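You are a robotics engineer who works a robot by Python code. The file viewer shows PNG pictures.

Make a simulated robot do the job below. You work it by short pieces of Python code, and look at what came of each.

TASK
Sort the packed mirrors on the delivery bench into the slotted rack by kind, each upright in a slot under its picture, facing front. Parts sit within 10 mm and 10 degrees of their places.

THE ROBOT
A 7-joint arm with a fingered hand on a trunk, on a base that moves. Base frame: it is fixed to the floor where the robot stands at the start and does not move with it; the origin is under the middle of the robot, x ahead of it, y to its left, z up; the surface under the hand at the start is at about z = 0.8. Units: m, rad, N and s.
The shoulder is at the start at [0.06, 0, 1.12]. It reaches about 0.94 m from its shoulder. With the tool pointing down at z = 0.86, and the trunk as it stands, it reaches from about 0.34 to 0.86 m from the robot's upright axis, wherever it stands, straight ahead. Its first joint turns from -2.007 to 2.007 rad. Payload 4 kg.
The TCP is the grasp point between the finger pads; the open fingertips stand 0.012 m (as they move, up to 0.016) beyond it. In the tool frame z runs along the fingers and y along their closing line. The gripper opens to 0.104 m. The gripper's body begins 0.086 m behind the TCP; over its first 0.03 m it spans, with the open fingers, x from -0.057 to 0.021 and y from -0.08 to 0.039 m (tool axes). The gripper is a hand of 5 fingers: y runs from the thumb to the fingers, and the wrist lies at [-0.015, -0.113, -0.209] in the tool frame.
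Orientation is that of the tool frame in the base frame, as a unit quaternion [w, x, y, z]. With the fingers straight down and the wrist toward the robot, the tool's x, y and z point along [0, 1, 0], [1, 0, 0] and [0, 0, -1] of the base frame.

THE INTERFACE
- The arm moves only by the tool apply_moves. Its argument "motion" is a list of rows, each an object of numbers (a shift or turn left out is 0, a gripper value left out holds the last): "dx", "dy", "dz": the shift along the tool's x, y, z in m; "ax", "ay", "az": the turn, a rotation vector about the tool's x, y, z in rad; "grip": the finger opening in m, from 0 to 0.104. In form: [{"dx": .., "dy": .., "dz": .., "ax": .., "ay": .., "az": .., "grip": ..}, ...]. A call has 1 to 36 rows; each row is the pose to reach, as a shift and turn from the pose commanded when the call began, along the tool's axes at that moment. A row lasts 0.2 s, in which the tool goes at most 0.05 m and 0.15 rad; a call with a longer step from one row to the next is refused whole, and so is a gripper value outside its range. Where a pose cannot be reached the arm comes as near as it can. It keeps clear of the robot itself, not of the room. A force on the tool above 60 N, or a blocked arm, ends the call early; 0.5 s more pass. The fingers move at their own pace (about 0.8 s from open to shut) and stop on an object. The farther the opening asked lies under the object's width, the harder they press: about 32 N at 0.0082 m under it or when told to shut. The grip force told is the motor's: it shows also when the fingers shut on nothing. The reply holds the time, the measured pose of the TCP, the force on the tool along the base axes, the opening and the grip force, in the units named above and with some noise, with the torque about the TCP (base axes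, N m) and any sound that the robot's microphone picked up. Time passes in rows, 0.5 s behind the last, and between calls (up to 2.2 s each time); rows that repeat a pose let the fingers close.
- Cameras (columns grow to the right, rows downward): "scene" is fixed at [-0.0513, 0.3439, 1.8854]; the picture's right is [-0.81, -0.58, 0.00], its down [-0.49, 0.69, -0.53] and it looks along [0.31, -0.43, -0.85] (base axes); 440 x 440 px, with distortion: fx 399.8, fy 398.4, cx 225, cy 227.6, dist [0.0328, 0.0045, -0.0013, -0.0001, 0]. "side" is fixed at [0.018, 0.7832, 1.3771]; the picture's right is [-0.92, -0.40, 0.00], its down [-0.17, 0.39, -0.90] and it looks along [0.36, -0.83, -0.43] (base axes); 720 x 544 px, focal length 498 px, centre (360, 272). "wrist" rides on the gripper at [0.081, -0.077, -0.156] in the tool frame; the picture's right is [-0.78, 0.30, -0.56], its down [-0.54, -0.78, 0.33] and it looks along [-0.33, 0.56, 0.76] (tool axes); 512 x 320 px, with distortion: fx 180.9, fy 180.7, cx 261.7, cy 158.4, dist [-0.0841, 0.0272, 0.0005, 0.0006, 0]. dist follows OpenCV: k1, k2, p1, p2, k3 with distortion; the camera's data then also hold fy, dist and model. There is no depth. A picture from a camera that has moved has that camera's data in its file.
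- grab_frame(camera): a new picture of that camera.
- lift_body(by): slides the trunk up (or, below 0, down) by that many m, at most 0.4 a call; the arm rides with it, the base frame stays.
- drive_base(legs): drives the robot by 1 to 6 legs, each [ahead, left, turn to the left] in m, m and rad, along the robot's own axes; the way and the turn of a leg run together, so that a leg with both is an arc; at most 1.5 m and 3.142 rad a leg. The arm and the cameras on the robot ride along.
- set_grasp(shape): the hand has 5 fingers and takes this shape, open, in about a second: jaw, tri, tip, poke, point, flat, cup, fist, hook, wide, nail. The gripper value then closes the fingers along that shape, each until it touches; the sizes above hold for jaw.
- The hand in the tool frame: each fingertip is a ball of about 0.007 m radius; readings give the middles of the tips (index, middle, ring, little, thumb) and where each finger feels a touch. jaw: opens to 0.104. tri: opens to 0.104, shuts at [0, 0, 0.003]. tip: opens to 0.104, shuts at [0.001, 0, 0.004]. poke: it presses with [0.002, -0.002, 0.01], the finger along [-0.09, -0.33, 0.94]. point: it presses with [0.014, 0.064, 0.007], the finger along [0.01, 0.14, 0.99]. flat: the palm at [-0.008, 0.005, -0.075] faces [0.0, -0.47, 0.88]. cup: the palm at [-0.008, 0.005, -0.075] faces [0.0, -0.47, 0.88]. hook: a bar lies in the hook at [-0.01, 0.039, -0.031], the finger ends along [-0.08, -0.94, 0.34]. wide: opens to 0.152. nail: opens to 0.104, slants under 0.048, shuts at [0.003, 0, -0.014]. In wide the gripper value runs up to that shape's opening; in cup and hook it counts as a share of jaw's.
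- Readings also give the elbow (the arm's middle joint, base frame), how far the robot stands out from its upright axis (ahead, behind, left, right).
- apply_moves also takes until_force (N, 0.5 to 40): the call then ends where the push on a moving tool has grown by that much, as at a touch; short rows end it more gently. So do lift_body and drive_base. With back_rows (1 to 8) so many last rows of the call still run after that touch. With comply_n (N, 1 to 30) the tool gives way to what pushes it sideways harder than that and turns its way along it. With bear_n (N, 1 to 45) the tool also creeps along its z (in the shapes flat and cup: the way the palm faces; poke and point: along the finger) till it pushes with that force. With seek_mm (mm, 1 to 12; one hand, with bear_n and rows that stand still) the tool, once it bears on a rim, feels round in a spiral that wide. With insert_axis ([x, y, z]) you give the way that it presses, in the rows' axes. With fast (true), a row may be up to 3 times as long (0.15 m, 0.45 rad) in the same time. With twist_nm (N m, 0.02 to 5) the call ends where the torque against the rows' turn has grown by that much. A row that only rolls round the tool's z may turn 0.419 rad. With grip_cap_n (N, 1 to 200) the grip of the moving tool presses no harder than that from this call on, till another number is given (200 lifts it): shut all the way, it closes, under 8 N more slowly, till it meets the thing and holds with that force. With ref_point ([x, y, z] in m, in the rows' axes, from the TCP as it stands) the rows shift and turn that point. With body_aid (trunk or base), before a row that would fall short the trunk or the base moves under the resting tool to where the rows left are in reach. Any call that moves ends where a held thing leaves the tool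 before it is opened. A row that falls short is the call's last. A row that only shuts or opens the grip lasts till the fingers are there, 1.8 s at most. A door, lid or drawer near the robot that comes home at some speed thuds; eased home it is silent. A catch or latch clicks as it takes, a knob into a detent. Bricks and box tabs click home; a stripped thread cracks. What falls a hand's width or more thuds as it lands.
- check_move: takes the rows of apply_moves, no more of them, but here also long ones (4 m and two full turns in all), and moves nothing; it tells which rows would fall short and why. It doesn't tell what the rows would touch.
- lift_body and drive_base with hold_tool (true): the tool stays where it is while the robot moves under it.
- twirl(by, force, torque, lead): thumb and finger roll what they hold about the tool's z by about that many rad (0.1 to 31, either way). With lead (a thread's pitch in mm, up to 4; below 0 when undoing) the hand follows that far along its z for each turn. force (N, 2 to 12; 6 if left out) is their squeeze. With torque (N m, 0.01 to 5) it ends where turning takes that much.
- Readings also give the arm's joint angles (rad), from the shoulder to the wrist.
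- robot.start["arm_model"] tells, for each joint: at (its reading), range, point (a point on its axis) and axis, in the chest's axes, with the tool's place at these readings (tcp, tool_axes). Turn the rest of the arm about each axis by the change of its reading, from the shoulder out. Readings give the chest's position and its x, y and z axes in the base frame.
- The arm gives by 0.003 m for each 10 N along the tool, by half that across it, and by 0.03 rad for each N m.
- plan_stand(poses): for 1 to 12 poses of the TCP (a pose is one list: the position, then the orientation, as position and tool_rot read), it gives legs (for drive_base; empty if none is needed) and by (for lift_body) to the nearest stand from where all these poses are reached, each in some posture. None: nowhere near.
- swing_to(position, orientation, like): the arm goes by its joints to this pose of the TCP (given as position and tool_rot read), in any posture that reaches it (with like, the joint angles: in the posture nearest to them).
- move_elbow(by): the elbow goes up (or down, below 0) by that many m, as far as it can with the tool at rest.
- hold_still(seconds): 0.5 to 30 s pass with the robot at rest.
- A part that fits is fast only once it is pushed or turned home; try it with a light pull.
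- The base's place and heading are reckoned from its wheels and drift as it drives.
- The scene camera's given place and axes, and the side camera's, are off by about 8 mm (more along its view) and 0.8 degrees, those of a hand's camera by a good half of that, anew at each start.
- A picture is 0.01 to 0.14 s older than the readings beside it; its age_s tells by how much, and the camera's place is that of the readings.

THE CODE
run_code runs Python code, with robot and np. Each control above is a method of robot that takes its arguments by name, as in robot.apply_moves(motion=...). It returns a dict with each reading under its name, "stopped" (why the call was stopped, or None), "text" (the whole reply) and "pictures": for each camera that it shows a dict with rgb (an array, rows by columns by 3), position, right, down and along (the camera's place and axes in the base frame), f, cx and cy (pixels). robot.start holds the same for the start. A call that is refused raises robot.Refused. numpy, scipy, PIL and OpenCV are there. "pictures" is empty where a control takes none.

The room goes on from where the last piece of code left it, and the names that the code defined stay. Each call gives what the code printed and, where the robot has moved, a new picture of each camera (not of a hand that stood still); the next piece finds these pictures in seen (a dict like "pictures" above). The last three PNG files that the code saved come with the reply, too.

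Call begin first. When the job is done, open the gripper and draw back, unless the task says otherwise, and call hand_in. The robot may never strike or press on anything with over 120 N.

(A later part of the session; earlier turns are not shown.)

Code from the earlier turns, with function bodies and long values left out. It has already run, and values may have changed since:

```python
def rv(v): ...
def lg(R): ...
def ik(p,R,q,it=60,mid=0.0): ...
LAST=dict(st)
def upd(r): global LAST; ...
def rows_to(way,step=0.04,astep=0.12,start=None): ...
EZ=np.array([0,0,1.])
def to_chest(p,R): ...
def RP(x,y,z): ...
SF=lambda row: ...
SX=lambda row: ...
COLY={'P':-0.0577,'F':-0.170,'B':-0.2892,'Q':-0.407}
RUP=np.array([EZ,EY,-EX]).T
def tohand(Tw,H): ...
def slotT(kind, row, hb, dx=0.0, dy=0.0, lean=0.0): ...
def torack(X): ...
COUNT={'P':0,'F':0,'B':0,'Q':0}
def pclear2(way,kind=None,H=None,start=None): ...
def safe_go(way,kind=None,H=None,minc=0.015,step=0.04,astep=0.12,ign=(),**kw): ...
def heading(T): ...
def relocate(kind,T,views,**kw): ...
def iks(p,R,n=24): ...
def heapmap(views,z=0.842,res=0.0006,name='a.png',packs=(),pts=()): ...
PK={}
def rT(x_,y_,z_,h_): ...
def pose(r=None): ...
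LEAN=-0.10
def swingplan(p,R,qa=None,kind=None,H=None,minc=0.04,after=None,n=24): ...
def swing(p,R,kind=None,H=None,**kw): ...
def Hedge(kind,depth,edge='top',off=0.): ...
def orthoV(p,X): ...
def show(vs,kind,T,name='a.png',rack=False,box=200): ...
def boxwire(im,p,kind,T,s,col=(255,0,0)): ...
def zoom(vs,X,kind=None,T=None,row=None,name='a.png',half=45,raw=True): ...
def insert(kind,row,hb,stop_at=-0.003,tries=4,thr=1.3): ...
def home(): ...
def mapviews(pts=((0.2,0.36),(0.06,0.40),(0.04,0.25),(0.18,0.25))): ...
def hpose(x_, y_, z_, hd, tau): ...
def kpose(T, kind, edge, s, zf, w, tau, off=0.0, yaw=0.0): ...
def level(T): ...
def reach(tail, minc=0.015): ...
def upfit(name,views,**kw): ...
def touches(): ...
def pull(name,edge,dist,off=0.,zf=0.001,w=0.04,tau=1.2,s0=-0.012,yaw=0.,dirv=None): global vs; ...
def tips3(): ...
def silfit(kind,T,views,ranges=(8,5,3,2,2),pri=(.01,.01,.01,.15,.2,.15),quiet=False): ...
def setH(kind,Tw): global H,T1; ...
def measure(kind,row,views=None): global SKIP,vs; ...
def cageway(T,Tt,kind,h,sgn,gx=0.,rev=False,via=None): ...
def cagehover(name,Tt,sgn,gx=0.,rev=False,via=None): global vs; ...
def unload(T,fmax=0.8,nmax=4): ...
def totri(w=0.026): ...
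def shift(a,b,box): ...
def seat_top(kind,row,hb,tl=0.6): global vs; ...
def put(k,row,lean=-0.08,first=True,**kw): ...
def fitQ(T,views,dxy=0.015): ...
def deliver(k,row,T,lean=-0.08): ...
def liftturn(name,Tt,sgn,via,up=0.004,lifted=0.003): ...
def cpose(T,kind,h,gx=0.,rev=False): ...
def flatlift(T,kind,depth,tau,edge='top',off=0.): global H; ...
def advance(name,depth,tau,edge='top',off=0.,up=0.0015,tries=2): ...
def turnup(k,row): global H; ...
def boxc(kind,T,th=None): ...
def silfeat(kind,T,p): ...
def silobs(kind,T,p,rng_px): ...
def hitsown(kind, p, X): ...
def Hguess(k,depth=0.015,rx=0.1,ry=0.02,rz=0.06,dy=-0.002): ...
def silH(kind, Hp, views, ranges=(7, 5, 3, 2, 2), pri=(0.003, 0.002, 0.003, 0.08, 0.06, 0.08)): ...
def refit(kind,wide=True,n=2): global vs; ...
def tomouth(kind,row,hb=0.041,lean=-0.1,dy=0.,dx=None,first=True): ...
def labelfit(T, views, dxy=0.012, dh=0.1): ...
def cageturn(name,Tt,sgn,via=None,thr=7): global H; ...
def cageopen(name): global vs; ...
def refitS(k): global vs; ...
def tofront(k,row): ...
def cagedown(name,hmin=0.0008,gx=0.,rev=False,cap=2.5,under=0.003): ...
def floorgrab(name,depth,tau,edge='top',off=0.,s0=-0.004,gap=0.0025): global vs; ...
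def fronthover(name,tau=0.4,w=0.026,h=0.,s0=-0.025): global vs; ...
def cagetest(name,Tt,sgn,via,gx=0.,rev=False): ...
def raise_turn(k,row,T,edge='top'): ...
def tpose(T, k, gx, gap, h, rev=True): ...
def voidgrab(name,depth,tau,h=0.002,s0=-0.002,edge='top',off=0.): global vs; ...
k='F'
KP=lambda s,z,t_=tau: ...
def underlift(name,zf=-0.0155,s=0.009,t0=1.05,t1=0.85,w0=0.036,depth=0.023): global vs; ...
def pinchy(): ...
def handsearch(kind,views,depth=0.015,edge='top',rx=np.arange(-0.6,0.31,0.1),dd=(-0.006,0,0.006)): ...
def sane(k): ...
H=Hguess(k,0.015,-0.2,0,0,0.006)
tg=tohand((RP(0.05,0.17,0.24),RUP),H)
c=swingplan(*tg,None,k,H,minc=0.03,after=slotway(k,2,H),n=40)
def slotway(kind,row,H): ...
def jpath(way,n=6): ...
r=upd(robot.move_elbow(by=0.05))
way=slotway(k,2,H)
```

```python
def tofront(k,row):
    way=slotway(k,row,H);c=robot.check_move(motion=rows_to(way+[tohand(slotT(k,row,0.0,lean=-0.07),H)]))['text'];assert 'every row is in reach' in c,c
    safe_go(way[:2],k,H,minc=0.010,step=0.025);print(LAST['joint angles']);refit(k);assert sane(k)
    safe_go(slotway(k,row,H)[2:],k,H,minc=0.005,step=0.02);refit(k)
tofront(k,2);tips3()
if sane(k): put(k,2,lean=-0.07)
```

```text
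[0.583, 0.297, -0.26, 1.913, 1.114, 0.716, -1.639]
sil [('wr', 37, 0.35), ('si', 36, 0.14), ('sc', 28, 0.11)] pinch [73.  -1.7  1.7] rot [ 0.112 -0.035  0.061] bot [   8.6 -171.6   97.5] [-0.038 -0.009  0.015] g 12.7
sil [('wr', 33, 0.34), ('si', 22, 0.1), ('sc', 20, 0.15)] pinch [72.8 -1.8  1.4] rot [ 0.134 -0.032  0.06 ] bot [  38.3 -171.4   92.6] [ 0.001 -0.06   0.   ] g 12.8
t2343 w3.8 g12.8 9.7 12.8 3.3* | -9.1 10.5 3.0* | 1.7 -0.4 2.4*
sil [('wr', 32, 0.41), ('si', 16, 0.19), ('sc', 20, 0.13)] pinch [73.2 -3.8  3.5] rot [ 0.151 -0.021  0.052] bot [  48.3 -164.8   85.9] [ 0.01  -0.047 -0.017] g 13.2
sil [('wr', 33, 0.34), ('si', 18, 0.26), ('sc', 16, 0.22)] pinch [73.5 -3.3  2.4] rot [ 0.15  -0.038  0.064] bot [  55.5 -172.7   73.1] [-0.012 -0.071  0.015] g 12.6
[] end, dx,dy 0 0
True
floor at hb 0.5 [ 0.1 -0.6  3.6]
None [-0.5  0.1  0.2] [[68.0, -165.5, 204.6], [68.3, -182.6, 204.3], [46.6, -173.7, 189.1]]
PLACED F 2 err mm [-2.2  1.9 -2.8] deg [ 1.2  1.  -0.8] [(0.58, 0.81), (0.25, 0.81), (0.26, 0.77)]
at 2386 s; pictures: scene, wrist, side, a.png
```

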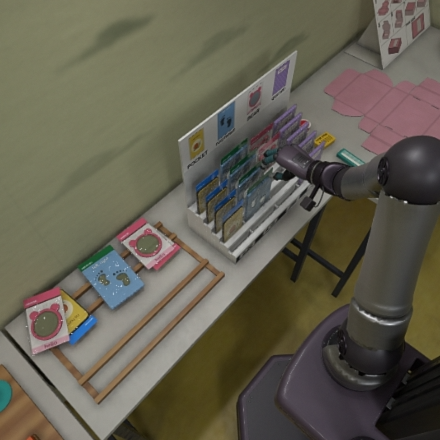

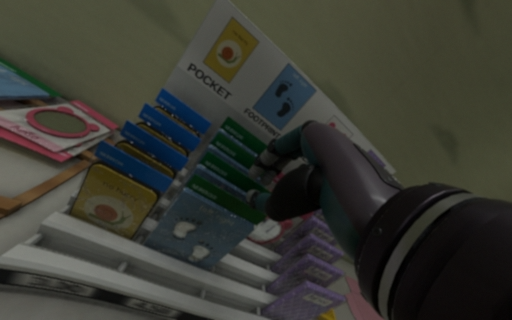

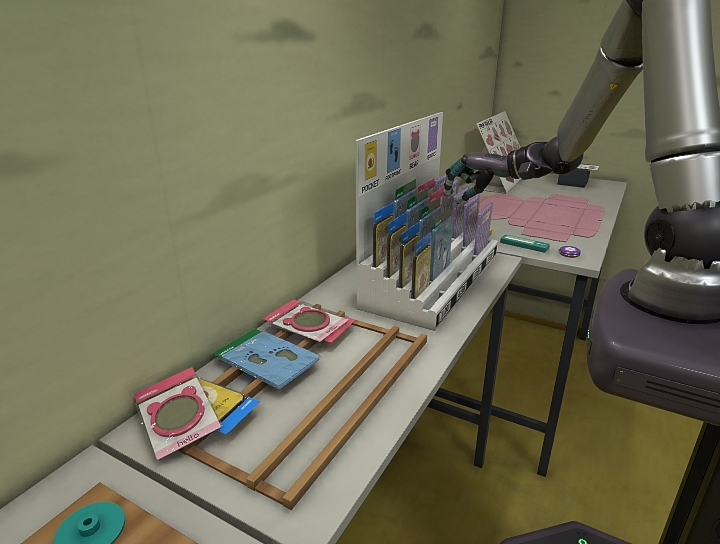

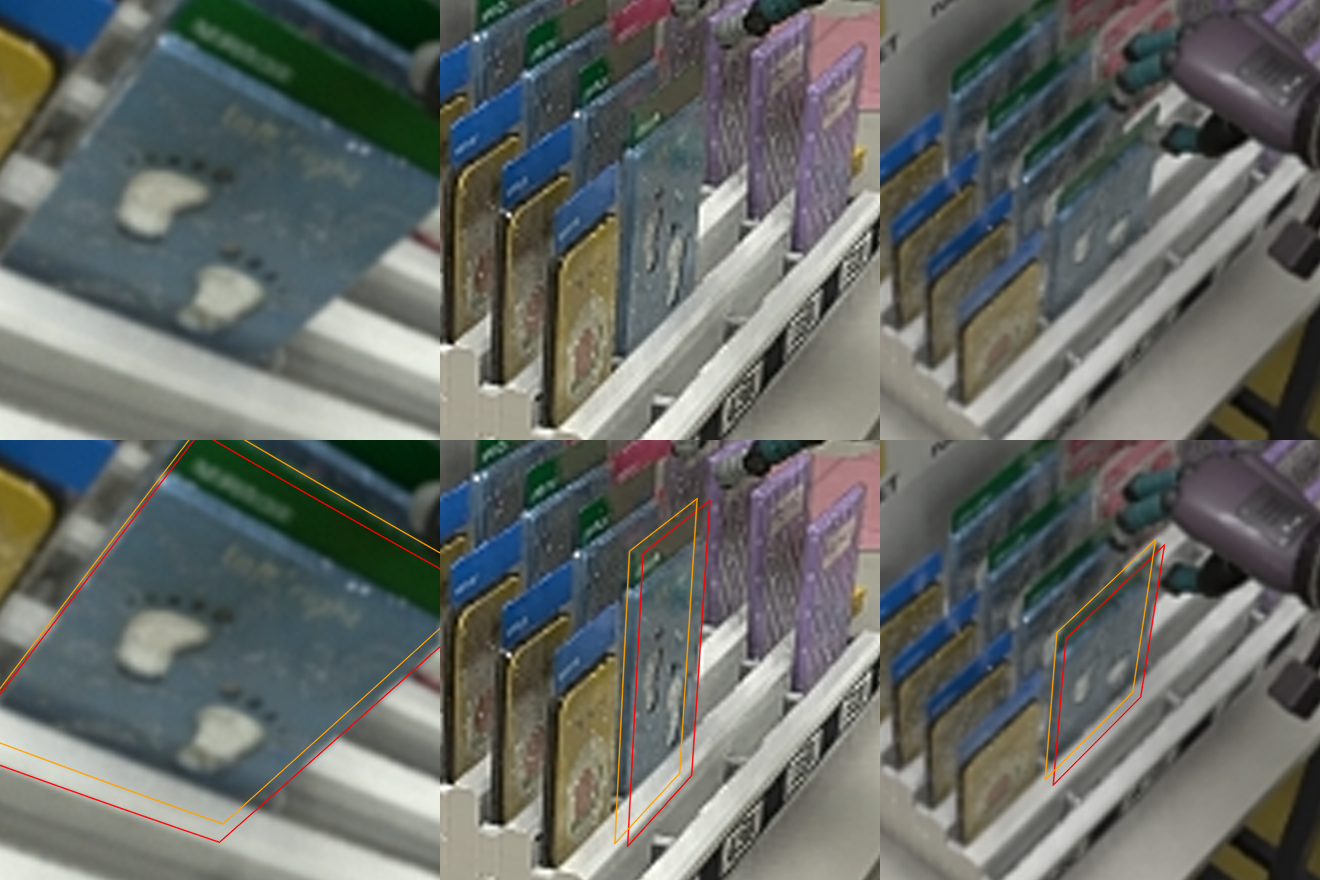

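```python
home();MV=mapviews(((0.2,0.40),(0.2,0.28)));home()
PK['F5']=('F',relocate('F',rT(0.232,0.285,0.028,-0.25),MV,dxy=0.018,dh=0.2));upfit('B4',MV);upfit('B3',MV) if False else None
heapmap(MV,z=0.828,packs=list(PK.values()),name='b.png')
Tt=rT(0.224,0.288,0.028,-2.5);via=(0.222,0.281);cagetest('F5',Tt,-1,via,gx=-0.01,rev=True)
```

```text
swing 0.79 0.059 0.16 [-0.38  0.4  -0.2   1.7  -0.06  0.67  0.89] -> [-0.4, 0.398, -0.23, 1.705, -0.037, 0.67, 0.869]
swing 0.9 0.105 0.0 [-0.25  0.39 -0.03  1.7  -0.18  0.68  0.98] -> [-0.258, 0.393, -0.047, 1.7, -0.169, 0.684, 0.976]
F rack [233.3 272.4  27.9] head -0.103 n [0.01  0.003 1.   ] ncc [0.89, 0.92, 0.83, 0.91]
B rack [239.7 132.9  35.8] head -0.067 n [-0.007  0.01   1.   ] ncc [0.93, 0.9, 0.75, 0.85]
{'heap': (-0.012, 0), 'wall': (0.044, 5), 'board': (0.107, 0), 'P5': (0.125, 0)} [(np.float64(0.79), np.float64(0.083), [0.1, 1.3, 0.6, 0.9, 0.1, 0.8, -1.5], [-0.9, 1.6, -1.3, 0.8, 0.7, 1.1, 1.2])]
at 2401 s; pictures: scene, wrist, side, b.png
```

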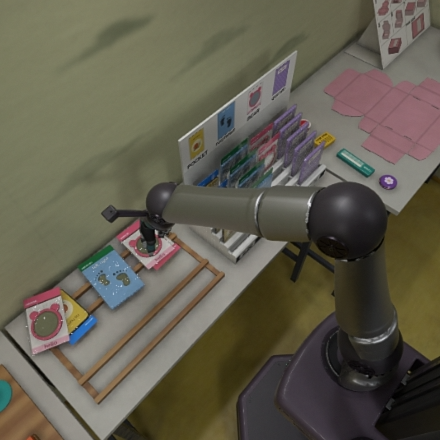

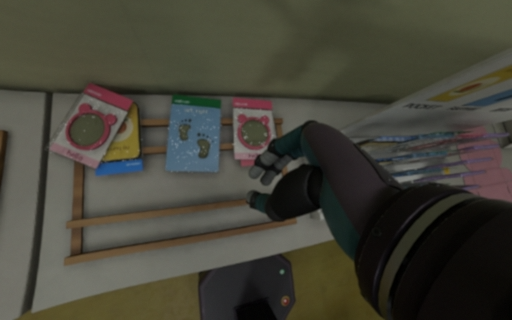

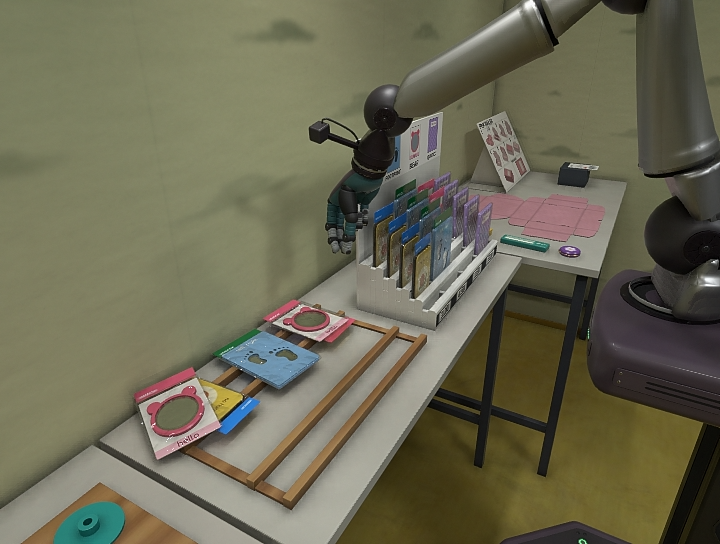

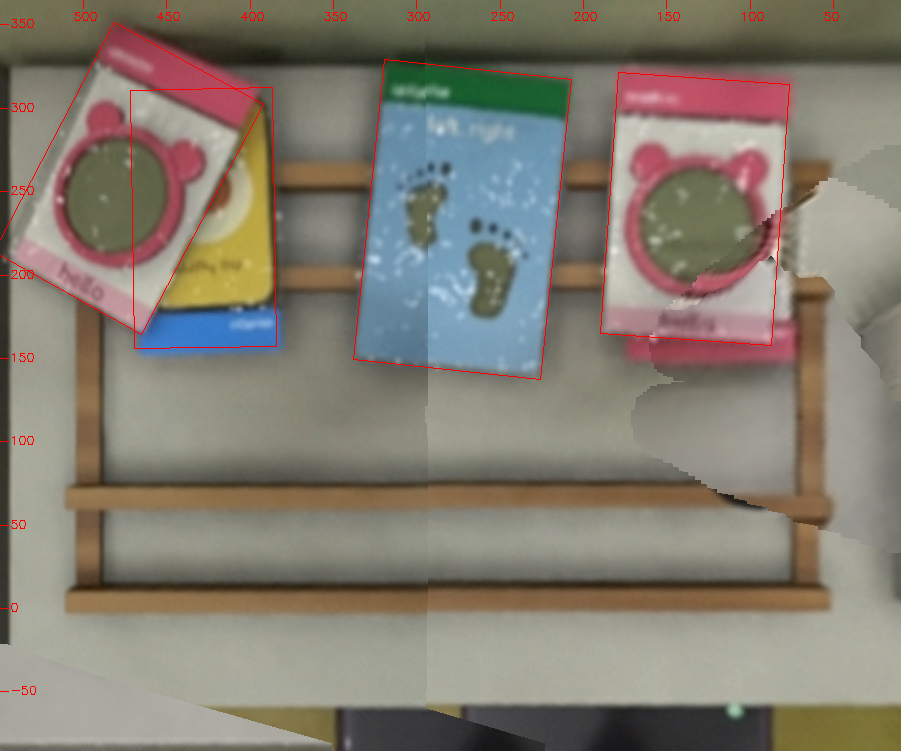

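```python
import inspect
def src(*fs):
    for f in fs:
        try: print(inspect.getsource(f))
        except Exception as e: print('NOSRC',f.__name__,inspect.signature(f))
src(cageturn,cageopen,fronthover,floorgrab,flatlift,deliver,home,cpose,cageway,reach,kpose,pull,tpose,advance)
print(PK.keys(), COUNT)
print(Tt, via)
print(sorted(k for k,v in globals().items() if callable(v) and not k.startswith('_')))
```

```text
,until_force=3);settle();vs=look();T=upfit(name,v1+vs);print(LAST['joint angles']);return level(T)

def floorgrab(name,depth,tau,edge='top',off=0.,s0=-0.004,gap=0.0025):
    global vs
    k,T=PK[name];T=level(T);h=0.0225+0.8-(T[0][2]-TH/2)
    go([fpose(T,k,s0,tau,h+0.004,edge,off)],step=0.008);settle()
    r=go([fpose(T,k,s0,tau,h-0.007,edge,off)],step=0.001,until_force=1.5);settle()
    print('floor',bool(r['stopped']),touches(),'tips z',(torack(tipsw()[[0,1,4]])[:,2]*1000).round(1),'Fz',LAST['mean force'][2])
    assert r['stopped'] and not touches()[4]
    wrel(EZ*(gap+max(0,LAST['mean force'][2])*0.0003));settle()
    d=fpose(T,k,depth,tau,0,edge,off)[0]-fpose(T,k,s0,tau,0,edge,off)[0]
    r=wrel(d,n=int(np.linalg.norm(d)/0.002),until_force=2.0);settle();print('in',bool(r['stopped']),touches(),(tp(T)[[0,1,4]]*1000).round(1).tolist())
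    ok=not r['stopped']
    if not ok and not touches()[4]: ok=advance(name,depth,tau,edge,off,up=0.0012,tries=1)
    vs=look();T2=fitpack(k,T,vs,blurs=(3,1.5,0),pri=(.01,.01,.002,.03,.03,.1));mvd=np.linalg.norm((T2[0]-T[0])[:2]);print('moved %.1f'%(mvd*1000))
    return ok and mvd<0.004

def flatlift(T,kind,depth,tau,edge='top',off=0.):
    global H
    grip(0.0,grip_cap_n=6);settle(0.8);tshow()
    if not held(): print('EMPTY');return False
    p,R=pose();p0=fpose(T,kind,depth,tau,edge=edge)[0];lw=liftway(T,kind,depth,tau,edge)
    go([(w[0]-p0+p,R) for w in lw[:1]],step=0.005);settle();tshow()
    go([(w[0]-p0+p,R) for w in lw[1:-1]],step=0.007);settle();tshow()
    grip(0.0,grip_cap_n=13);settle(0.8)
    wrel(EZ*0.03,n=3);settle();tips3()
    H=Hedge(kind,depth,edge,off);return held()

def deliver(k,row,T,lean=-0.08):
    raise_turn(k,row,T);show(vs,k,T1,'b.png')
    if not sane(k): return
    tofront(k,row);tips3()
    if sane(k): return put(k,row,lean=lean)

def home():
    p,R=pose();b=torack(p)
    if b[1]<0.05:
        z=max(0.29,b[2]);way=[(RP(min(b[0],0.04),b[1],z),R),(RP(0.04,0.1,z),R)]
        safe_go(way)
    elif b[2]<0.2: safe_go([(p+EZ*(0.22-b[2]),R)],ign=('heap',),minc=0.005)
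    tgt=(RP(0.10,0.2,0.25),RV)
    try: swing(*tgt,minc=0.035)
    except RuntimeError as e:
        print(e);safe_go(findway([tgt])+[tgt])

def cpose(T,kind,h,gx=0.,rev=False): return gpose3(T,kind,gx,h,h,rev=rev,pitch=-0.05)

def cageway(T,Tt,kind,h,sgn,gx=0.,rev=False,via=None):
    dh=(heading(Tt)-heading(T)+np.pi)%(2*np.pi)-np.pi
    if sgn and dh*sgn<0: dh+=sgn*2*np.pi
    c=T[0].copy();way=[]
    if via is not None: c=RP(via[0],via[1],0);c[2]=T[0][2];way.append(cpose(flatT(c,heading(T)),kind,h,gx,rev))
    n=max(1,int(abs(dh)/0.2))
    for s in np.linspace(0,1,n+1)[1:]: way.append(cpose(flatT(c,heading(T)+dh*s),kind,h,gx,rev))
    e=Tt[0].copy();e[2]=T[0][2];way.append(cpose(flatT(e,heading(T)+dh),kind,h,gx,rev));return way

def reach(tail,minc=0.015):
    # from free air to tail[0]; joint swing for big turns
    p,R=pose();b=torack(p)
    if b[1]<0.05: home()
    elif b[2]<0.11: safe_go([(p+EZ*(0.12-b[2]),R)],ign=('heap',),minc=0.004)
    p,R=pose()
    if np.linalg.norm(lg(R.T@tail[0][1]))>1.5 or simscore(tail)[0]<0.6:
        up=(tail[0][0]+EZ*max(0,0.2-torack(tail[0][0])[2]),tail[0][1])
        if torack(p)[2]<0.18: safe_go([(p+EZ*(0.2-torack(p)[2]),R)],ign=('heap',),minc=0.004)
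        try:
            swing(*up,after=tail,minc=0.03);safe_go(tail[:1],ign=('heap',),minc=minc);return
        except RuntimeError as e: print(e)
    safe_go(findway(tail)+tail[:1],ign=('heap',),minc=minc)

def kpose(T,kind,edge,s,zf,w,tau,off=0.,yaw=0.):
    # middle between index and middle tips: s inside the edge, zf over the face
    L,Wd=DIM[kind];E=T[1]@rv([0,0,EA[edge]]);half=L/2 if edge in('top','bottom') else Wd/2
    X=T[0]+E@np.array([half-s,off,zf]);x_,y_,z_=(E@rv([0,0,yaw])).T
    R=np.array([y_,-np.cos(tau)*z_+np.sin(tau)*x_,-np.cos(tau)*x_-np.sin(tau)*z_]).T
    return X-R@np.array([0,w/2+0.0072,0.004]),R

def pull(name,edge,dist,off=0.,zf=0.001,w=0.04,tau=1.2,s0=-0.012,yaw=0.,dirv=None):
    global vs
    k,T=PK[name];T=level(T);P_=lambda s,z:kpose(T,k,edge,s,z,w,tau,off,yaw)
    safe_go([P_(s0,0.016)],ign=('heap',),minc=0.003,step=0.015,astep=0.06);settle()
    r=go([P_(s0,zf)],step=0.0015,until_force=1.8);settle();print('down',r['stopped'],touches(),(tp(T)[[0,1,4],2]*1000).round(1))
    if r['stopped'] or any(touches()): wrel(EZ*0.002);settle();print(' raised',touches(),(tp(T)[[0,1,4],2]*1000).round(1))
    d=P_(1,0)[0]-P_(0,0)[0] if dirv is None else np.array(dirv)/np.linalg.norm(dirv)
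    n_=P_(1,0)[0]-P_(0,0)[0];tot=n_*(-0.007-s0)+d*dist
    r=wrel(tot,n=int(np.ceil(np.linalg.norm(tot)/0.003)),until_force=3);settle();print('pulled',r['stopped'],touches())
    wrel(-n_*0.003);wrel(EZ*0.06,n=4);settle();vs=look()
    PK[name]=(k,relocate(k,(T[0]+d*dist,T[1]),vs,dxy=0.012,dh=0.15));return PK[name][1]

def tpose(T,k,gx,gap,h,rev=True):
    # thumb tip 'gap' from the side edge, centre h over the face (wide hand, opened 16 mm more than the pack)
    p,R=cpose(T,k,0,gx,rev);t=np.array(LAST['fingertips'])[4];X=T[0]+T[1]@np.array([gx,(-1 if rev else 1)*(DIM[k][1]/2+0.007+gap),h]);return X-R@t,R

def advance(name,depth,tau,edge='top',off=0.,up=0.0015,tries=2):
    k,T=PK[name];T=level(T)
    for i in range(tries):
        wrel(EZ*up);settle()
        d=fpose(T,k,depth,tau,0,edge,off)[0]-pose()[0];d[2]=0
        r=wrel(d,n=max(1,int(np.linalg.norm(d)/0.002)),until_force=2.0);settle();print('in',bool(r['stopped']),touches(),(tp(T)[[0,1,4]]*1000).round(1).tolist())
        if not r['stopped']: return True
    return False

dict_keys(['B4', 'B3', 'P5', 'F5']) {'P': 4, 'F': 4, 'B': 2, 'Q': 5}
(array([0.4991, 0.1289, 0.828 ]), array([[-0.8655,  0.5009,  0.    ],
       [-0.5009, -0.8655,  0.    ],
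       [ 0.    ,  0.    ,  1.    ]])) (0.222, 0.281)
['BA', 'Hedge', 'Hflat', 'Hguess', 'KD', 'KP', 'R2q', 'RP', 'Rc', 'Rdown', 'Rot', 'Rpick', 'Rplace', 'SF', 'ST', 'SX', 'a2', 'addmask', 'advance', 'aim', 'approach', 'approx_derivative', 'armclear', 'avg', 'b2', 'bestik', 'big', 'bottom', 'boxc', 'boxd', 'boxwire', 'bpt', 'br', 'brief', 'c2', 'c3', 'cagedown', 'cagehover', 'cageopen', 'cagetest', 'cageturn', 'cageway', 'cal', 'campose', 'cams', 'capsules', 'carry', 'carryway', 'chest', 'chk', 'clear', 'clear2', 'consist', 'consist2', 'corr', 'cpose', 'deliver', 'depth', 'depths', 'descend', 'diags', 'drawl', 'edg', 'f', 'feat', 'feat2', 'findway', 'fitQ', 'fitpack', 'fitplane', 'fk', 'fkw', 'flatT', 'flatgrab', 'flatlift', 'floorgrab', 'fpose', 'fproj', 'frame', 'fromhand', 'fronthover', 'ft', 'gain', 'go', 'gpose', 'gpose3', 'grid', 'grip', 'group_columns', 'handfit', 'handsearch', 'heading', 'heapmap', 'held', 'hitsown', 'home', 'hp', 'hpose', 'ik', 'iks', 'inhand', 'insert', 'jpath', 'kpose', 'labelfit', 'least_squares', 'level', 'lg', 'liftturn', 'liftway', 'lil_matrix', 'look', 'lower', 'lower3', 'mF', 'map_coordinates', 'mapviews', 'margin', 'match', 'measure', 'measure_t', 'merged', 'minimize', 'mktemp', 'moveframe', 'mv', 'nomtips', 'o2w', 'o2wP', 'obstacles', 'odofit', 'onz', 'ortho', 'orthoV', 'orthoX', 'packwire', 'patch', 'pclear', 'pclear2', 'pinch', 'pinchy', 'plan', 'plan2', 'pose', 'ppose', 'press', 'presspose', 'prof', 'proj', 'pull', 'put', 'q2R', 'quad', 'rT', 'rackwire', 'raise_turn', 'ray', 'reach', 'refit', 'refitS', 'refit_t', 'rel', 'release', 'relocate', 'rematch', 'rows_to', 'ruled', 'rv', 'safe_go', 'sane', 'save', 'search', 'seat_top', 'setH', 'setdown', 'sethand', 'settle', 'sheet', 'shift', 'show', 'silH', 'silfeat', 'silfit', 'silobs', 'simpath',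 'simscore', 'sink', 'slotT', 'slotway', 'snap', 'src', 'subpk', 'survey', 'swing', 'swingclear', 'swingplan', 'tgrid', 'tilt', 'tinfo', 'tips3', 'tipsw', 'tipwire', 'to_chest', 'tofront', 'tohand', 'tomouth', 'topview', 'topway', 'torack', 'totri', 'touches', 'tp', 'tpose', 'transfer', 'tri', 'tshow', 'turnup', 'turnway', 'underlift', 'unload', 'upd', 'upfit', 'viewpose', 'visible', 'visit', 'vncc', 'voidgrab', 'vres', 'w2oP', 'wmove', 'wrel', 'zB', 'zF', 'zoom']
at 2401 s; pictures: none, as the robot has not moved
```

```python
Tt=rT(0.224,0.288,0.028,-2.5); via=(0.222,0.281)
T=cagehover('F5',Tt,-1,gx=-0.01,rev=True,via=via)
print(torack(T[0]),heading(T))
```

```text
{'heap': (-0.012, 0), 'wall': (0.044, 6), 'board': (0.107, 0), 'P5': (0.124, 0)}
swing 1.43 0.06 0.02 [-0.13  0.97 -0.    0.93  0.71  1.13 -1.64] -> [-0.11, 0.967, 0.035, 0.941, 0.672, 1.122, -1.63]
F rack [233.9 272.4  27.2] head -0.103 n [0.01  0.013 1.   ] ncc [0.79, 0.7, 0.79, 0.73]
[-0.073, 1.19, 0.106, 0.958, 0.689, 0.925, -1.796] (array([-0.9192,  1.6533, -1.4087,  0.8359,  0.8866,  1.1264,  1.1893]), np.float64(8.989020435260596e-05), np.float64(0.07674691094854313), np.float64(0.8009901297835478))
[0.2339 0.2724 0.0272] -0.21973669884299263
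at 2411 s; pictures: scene, wrist, side, a.png
```

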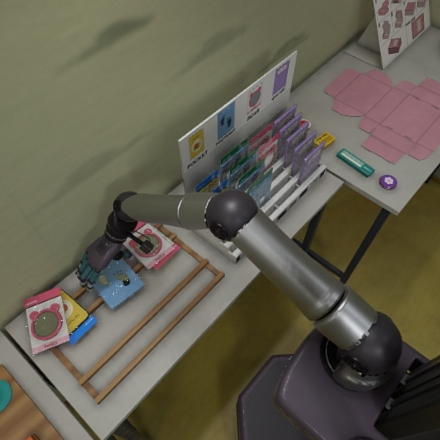

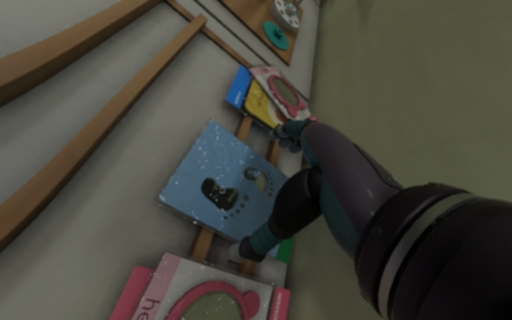

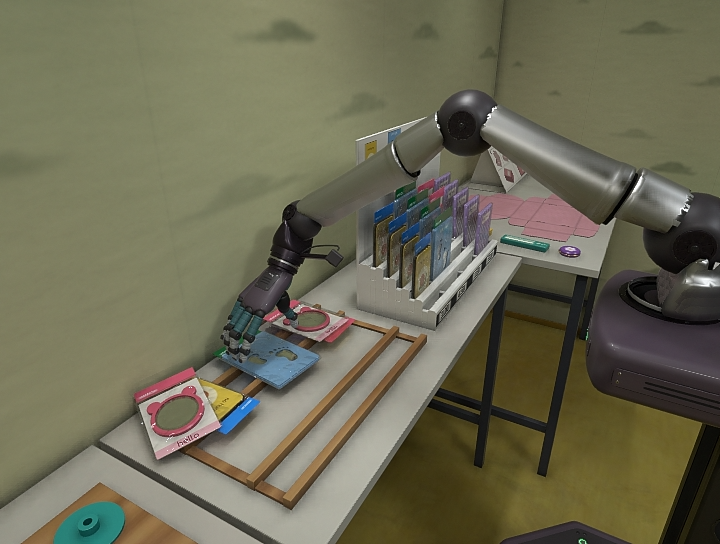

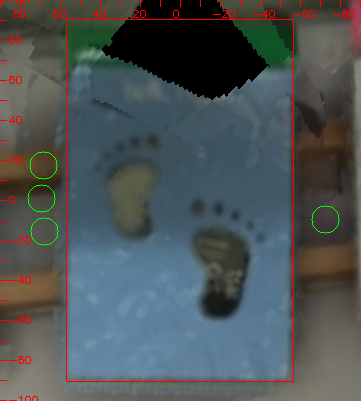

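```python
cagedown('F5',0.001,gx=-0.01,rev=True,cap=2.0,under=0.002)
```

```text
before [3.  1.8 2.8] [0, 0, 0, 0, 0]
w0.1103 g0.7 Fz1.3 i 62.6,1.2 >-6.0,2.0 | m 62.7,2.4 | r 60.1,-0.2 >-4.6,4.5 | t -62.9,1.2 >6.9,0.7 h[1.2 0.9 4.3 0. ]
[[-16.1, 63.4], [0.9, 63.5], [16.4, 60.9], [-9.9, -62.1]]
at 2418 s; pictures: scene, wrist, side
```

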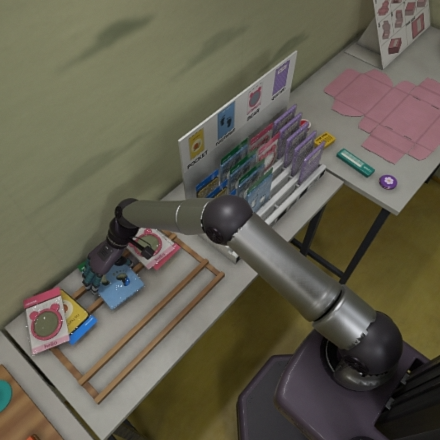

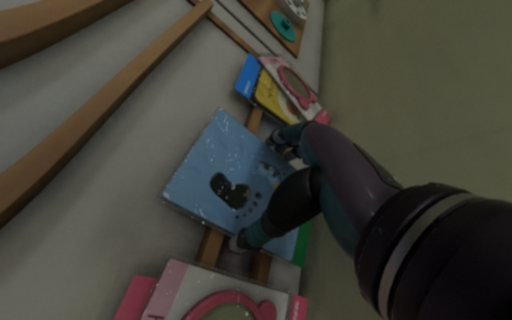

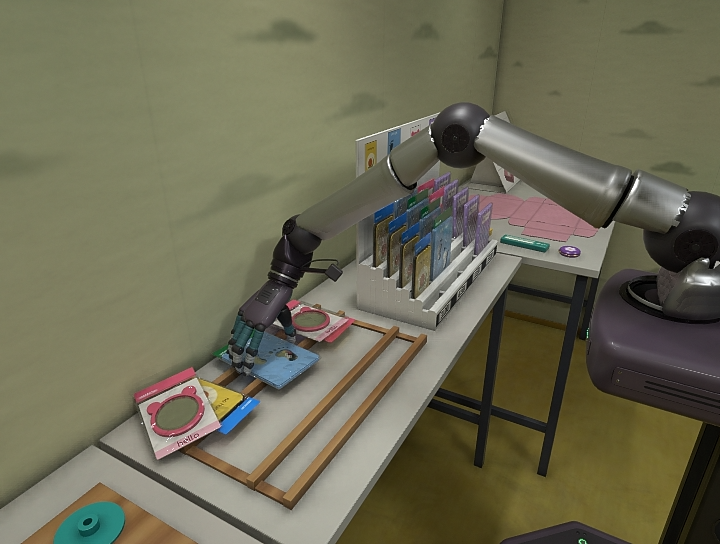

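```python
cageturn('F5',Tt,-1,via=via)
```

```text
in hand: centre [-10.1  -0.8   2.5] rot [-0.083  0.018 -3.14 ]
Fz1.9 g0.8 [1, 1, 1, 0, 1] [0.9 0.6 0.7] arm 0.088
Fz-0.1 g1.2 [1, 1, 0, 0, 1] [0.1 0.  1. ] arm 0.113
Fz0.6 g1.0 [1, 1, 0, 0, 1] [0.9 1.  2.2] arm 0.115
Fz0.6 g1.3 [1, 1, 0, 0, 1] [0.1 0.2 1.6] arm 0.114
Fz0.0 g1.8 [1, 1, 0, 0, 1] [1.  0.8 1.1] arm 0.113
Fz1.0 g0.6 [1, 1, 0, 0, 1] [1.8 1.6 1. ] arm 0.112
Fz0.7 g0.6 [1, 1, 0, 0, 1] [2.1 2.2 1.6] arm 0.112
at 2439 s; pictures: scene, wrist, side
```

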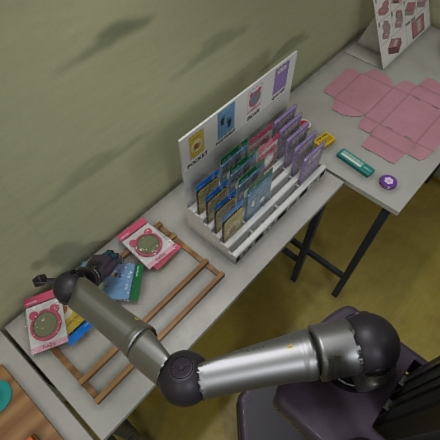

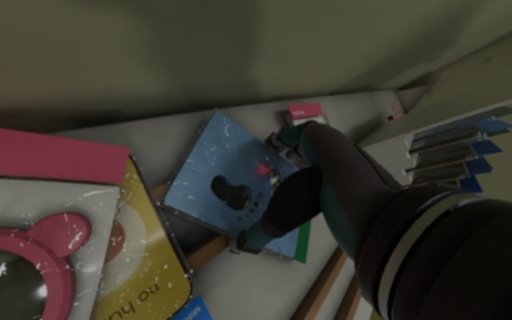

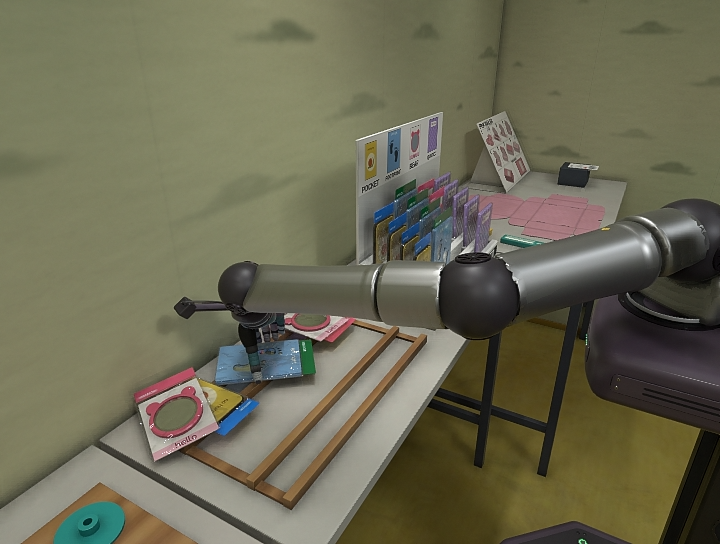

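```python
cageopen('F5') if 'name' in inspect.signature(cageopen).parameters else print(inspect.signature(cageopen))
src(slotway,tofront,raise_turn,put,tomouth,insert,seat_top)
```

```text
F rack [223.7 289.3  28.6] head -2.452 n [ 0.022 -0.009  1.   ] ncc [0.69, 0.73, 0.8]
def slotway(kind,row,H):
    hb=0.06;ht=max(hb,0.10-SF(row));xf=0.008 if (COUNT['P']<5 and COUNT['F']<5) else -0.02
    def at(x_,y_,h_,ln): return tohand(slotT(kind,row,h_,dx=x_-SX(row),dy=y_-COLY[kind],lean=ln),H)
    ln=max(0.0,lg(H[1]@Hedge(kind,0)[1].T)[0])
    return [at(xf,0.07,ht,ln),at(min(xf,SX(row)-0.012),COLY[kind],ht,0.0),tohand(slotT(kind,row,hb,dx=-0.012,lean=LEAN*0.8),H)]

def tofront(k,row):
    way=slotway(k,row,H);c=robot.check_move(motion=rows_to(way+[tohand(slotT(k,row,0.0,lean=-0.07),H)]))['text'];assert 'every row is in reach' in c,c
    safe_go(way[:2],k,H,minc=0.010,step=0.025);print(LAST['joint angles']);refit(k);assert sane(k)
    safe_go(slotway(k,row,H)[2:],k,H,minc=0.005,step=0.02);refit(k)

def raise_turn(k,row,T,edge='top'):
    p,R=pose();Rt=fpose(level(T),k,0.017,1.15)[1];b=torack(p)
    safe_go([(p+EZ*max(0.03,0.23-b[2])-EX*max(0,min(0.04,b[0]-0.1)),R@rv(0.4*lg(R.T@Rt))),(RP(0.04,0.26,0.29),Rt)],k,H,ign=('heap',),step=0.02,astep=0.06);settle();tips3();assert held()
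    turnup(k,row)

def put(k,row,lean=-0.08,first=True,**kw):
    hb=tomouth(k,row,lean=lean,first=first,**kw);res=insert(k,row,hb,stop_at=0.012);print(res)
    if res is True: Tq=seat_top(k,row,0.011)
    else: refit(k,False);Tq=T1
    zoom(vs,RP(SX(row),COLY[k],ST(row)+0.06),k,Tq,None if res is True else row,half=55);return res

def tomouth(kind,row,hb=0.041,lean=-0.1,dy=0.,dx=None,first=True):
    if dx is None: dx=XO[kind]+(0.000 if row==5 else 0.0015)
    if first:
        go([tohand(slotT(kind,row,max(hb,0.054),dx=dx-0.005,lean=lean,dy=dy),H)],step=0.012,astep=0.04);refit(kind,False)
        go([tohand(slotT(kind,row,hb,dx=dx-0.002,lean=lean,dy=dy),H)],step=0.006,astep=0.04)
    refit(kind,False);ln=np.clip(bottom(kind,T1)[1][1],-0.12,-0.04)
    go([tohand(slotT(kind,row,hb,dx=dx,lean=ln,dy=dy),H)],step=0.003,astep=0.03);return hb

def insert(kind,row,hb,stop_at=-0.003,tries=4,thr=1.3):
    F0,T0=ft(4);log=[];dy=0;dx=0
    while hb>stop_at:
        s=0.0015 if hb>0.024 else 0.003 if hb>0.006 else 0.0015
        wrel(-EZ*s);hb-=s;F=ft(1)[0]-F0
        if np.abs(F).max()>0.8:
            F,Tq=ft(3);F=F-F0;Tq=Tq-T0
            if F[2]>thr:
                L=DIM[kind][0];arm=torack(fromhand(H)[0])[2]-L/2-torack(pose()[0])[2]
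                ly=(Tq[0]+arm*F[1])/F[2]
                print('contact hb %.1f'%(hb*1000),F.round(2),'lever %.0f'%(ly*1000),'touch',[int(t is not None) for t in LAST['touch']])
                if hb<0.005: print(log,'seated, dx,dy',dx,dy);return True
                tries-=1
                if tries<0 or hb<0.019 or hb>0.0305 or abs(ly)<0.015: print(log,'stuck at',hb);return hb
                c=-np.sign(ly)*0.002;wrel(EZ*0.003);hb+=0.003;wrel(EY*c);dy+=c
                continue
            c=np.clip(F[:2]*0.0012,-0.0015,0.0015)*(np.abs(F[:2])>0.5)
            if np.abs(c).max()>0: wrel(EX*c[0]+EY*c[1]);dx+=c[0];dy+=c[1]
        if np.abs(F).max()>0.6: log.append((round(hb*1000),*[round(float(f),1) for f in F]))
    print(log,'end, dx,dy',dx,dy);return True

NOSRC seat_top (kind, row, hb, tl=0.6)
at 2443 s; pictures: scene, wrist, side, a.png
```

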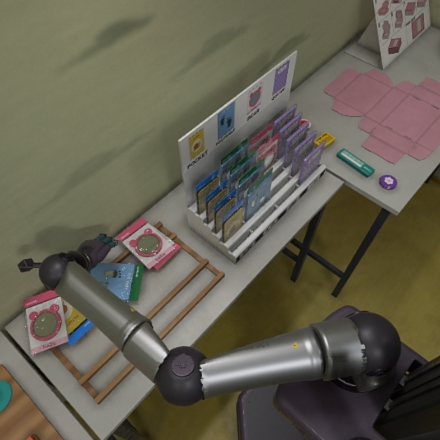

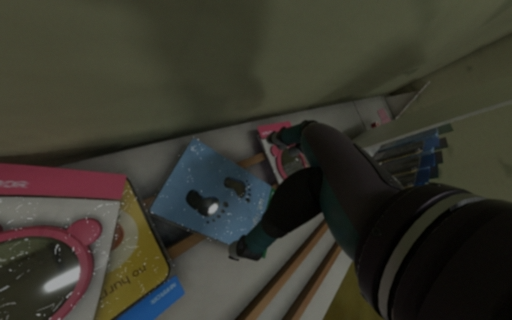

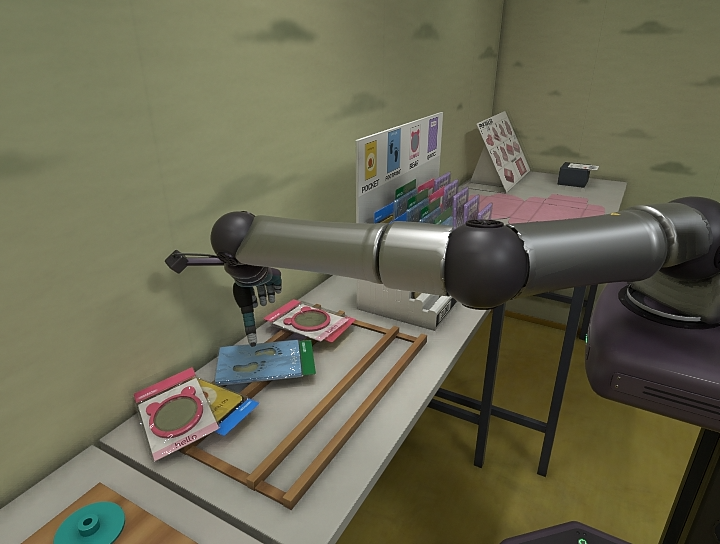

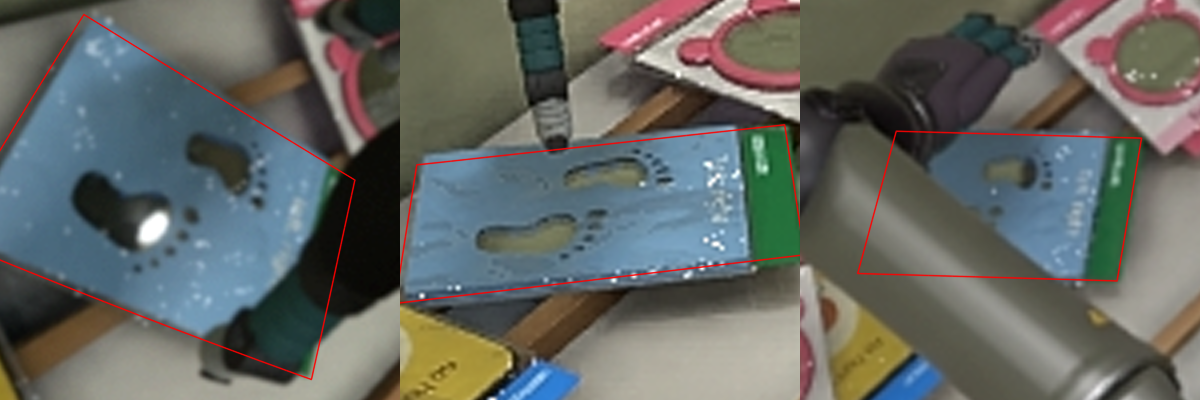

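```python
T=fronthover('F5',0.88,w=0.026,h=0.01,s0=-0.006)
print(torack(T[0]))
```

```text
swing 1.17 0.084 0.04 [-0.69  0.73 -0.69  1.44  0.52  1.11  2.35] -> [-0.696, 0.73, -0.698, 1.442, 0.522, 1.115, 2.354]
F rack [224.8 288.1  27.2] head -2.455 n [0.019 0.002 1.   ] ncc [0.79, 0.8, 0.78, 0.87]
[-0.602, 1.004, -0.538, 1.482, 0.675, 0.799, 2.25]
[0.2248 0.2881 0.0272]
at 2455 s; pictures: scene, wrist, side
```

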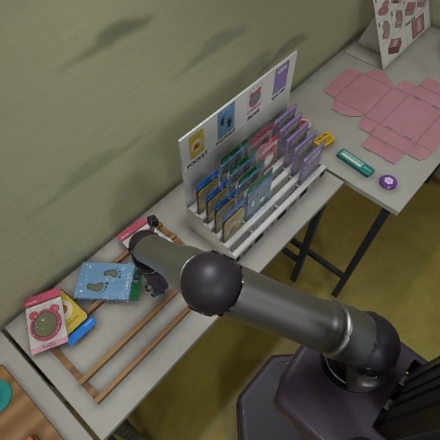

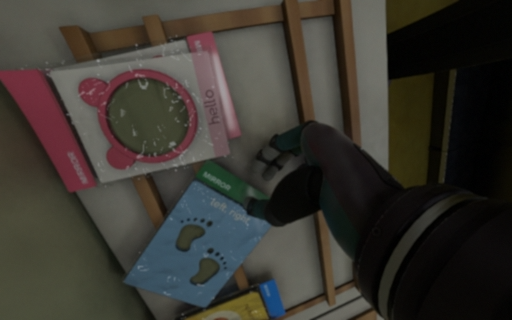

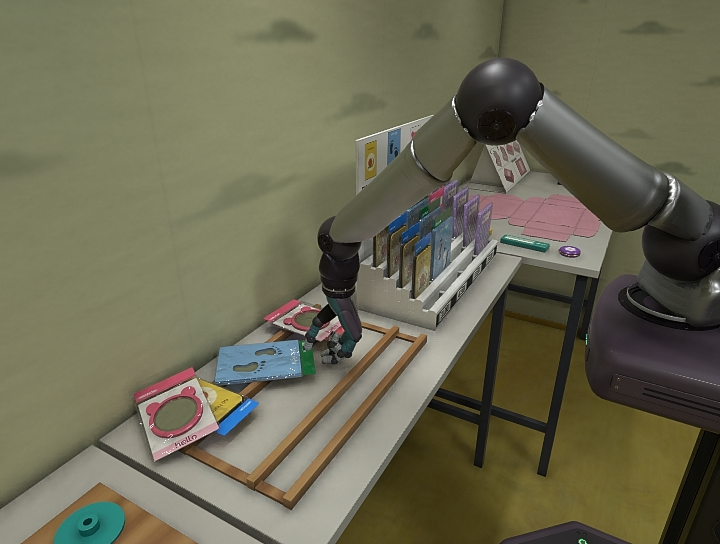

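```python
ok=floorgrab('F5',0.022,0.88);print(ok)
```

```text
floor True [0, 1, 0, 0, 0] tips z [ 8.8  9.1 36.1] Fz 0.98
in False [0, 0, 0, 0, 0] [[83.4, 8.8, -15.8], [83.4, -9.4, -15.5], [52.8, -1.1, 11.4]]
F rack [223.9 288.7  28.2] head -2.456 n [ 0.017 -0.004  1.   ] ncc [0.72, 0.78, 0.85]
moved 1.1
True
at 2463 s; pictures: scene, wrist, side
```

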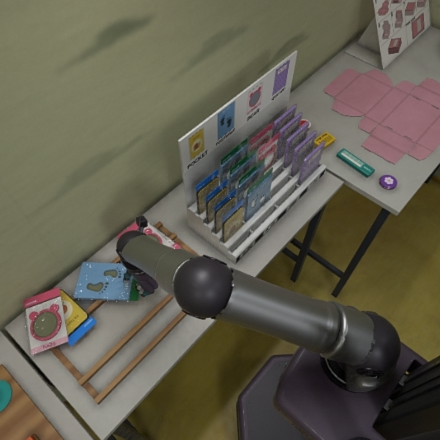

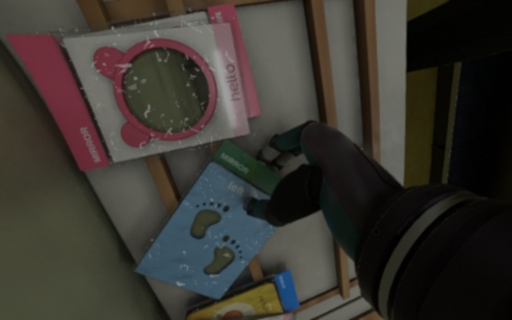

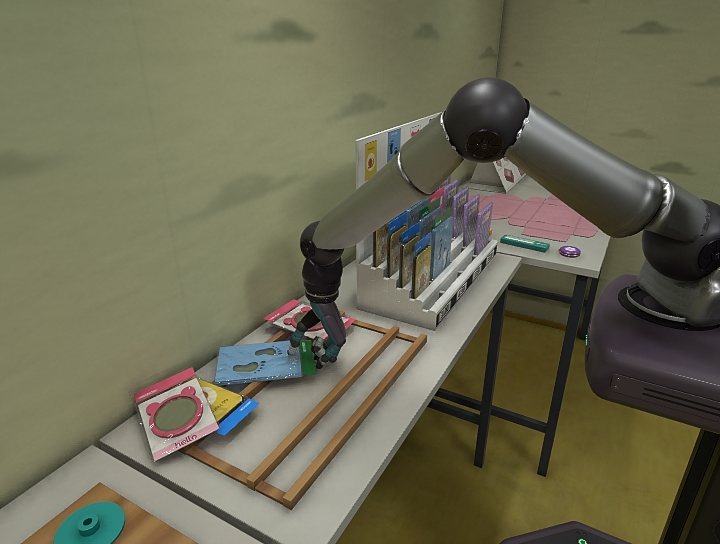

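```python
print(flatlift(T,'F',0.022,0.88))
```

```text
w0.0124 g5.9 Fz0.4 i 15.4,3.7 >3.6,-12.7 | m 12.1,4.0 >-3.1,-3.6 | r -6.7,-62.6 | t -12.6,2.9 >4.5,2.9 
w0.0102 g5.8 Fz-0.3 i 13.5,2.5 >-3.6,-4.3 | m 9.9,2.2 >-4.9,-3.6 | r -3.9,-65.6 | t -8.3,1.7 >4.5,5.3 
w0.0052 g5.8 Fz-0.7 i 11.0,3.0 >-5.1,0.1 | m 8.4,3.3 >-7.2,-0.5 | r -3.9,-65.6 | t -5.5,2.0 >6.6,-0.4 
t2475 w4.4 g12.8 7.6 9.4 3.0* | -8.9 6.7 3.5* | -1.2 -4.6 2.0*
True
at 2475 s; pictures: scene, wrist, side
```

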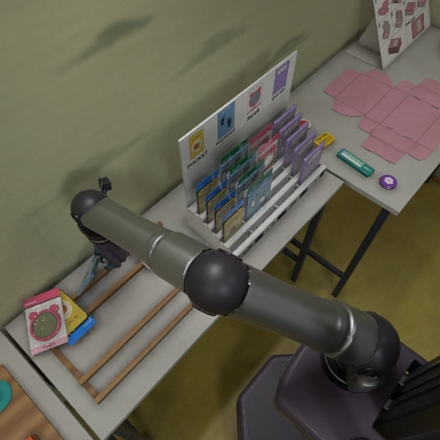

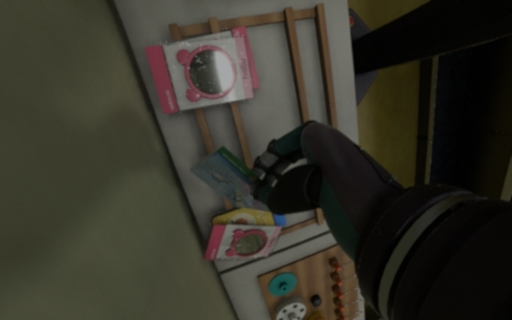

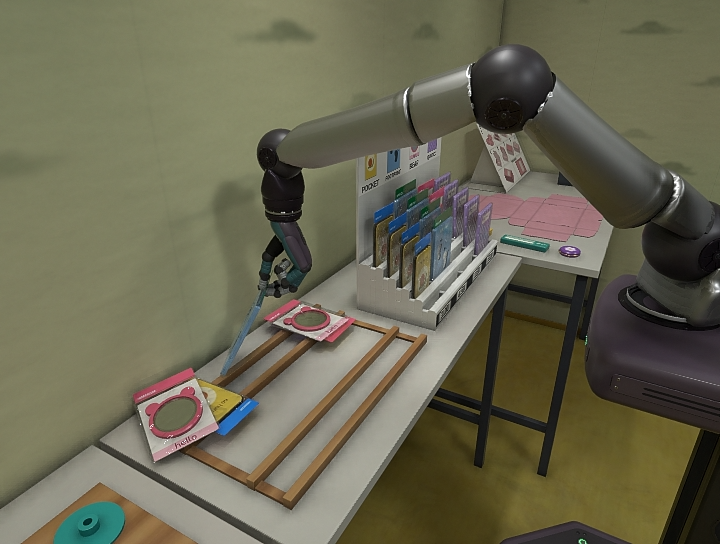

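```python
res=deliver('F',1,T,lean=-0.07);print(res,COUNT)
```

```text
t2479 w3.2 g13.1 7.7 10.9 4.5* | -8.9 6.7 3.5* | -0.1 -4.1 1.8*
swing 1.09 0.07 0.02 [-0.24 -0.01 -0.05  1.93 -0.2   0.59  0.32] -> [-0.391, -0.009, -0.195, 1.932, -0.211, 0.59, 0.326]
[[1.67, 0.05, 0.0, 0.1], [1.64, 0.05, 0.006, 0.1]]
F rack [ 29.3 161.1 259.4] head 0.806 n [-0.96   0.281  0.009] ncc [0.57, 0.75, 0.69]
pinch [75.5 -1.1 -4.2] rot [ 0.01  -0.008  0.168] bot [ 32.2 159.3 168.9] [-0.168  0.01   0.013] g 13.6
t2482 w3.4 g13.6 7.7 10.9 4.5* | -9.1 6.7 2.1* | -0.1 -4.1 1.8*
[0.305, 0.374, -0.572, 1.761, 0.991, 0.925, -1.557]
sil [('wr', 25, 0.32), ('si', 28, 0.21), ('sc', 19, 0.07)] pinch [72.9 -1.4 -2.5] rot [ 0.058 -0.003  0.156] bot [   2.7 -169.9  102.9] [ 0.009  0.046 -0.008] g 13.2
sil [('wr', 30, 0.15), ('si', 24, 0.23), ('sc', 18, 0.13)] pinch [71.8 -0.8 -2.6] rot [ 0.086 -0.009  0.17 ] bot [   4.2 -170.7   75.2] [-0.013 -0.053  0.01 ] g 13.3
t2488 w3.4 g13.3 7.7 10.9 4.5* | -9.1 6.7 2.1* | -0.5 -4.2 1.1*
sil [('wr', 29, 0.29), ('si', 21, 0.22), ('sc', 17, 0.3)] pinch [70.8 -2.5 -2. ] rot [0.099 0.001 0.176] bot [  18.3 -168.3   68. ] [-0.006 -0.054 -0.008] g 13.1
sil [('wr', 29, 0.32), ('si', 22, 0.23), ('sc', 17, 0.1)] pinch [69.7 -2.7 -2. ] rot [ 0.103 -0.001  0.167] bot [  21.2 -168.9   57. ] [ 0.009 -0.067  0.003] g 12.8
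[(35, 0.0, 0.2, 0.7)] end, dx,dy 0 0
True
floor at hb 2.0 [-0.1 -0.8  2.4]
None [-0.   0.1 -0.2] [[33.1, -162.9, 182.2], [32.8, -181.1, 182.8], [10.9, -171.3, 168.9]]
PLACED F 1 err mm [-1.9  1.2 -3.7] deg [ 1.1  1.2 -0.6] [(0.57, 0.8), (0.24, 0.8), (0.21, 0.77)]
True {'P': 4, 'F': 5, 'B': 2, 'Q': 5}
at 2531 s; pictures: scene, wrist, side, b.png, a.png
```

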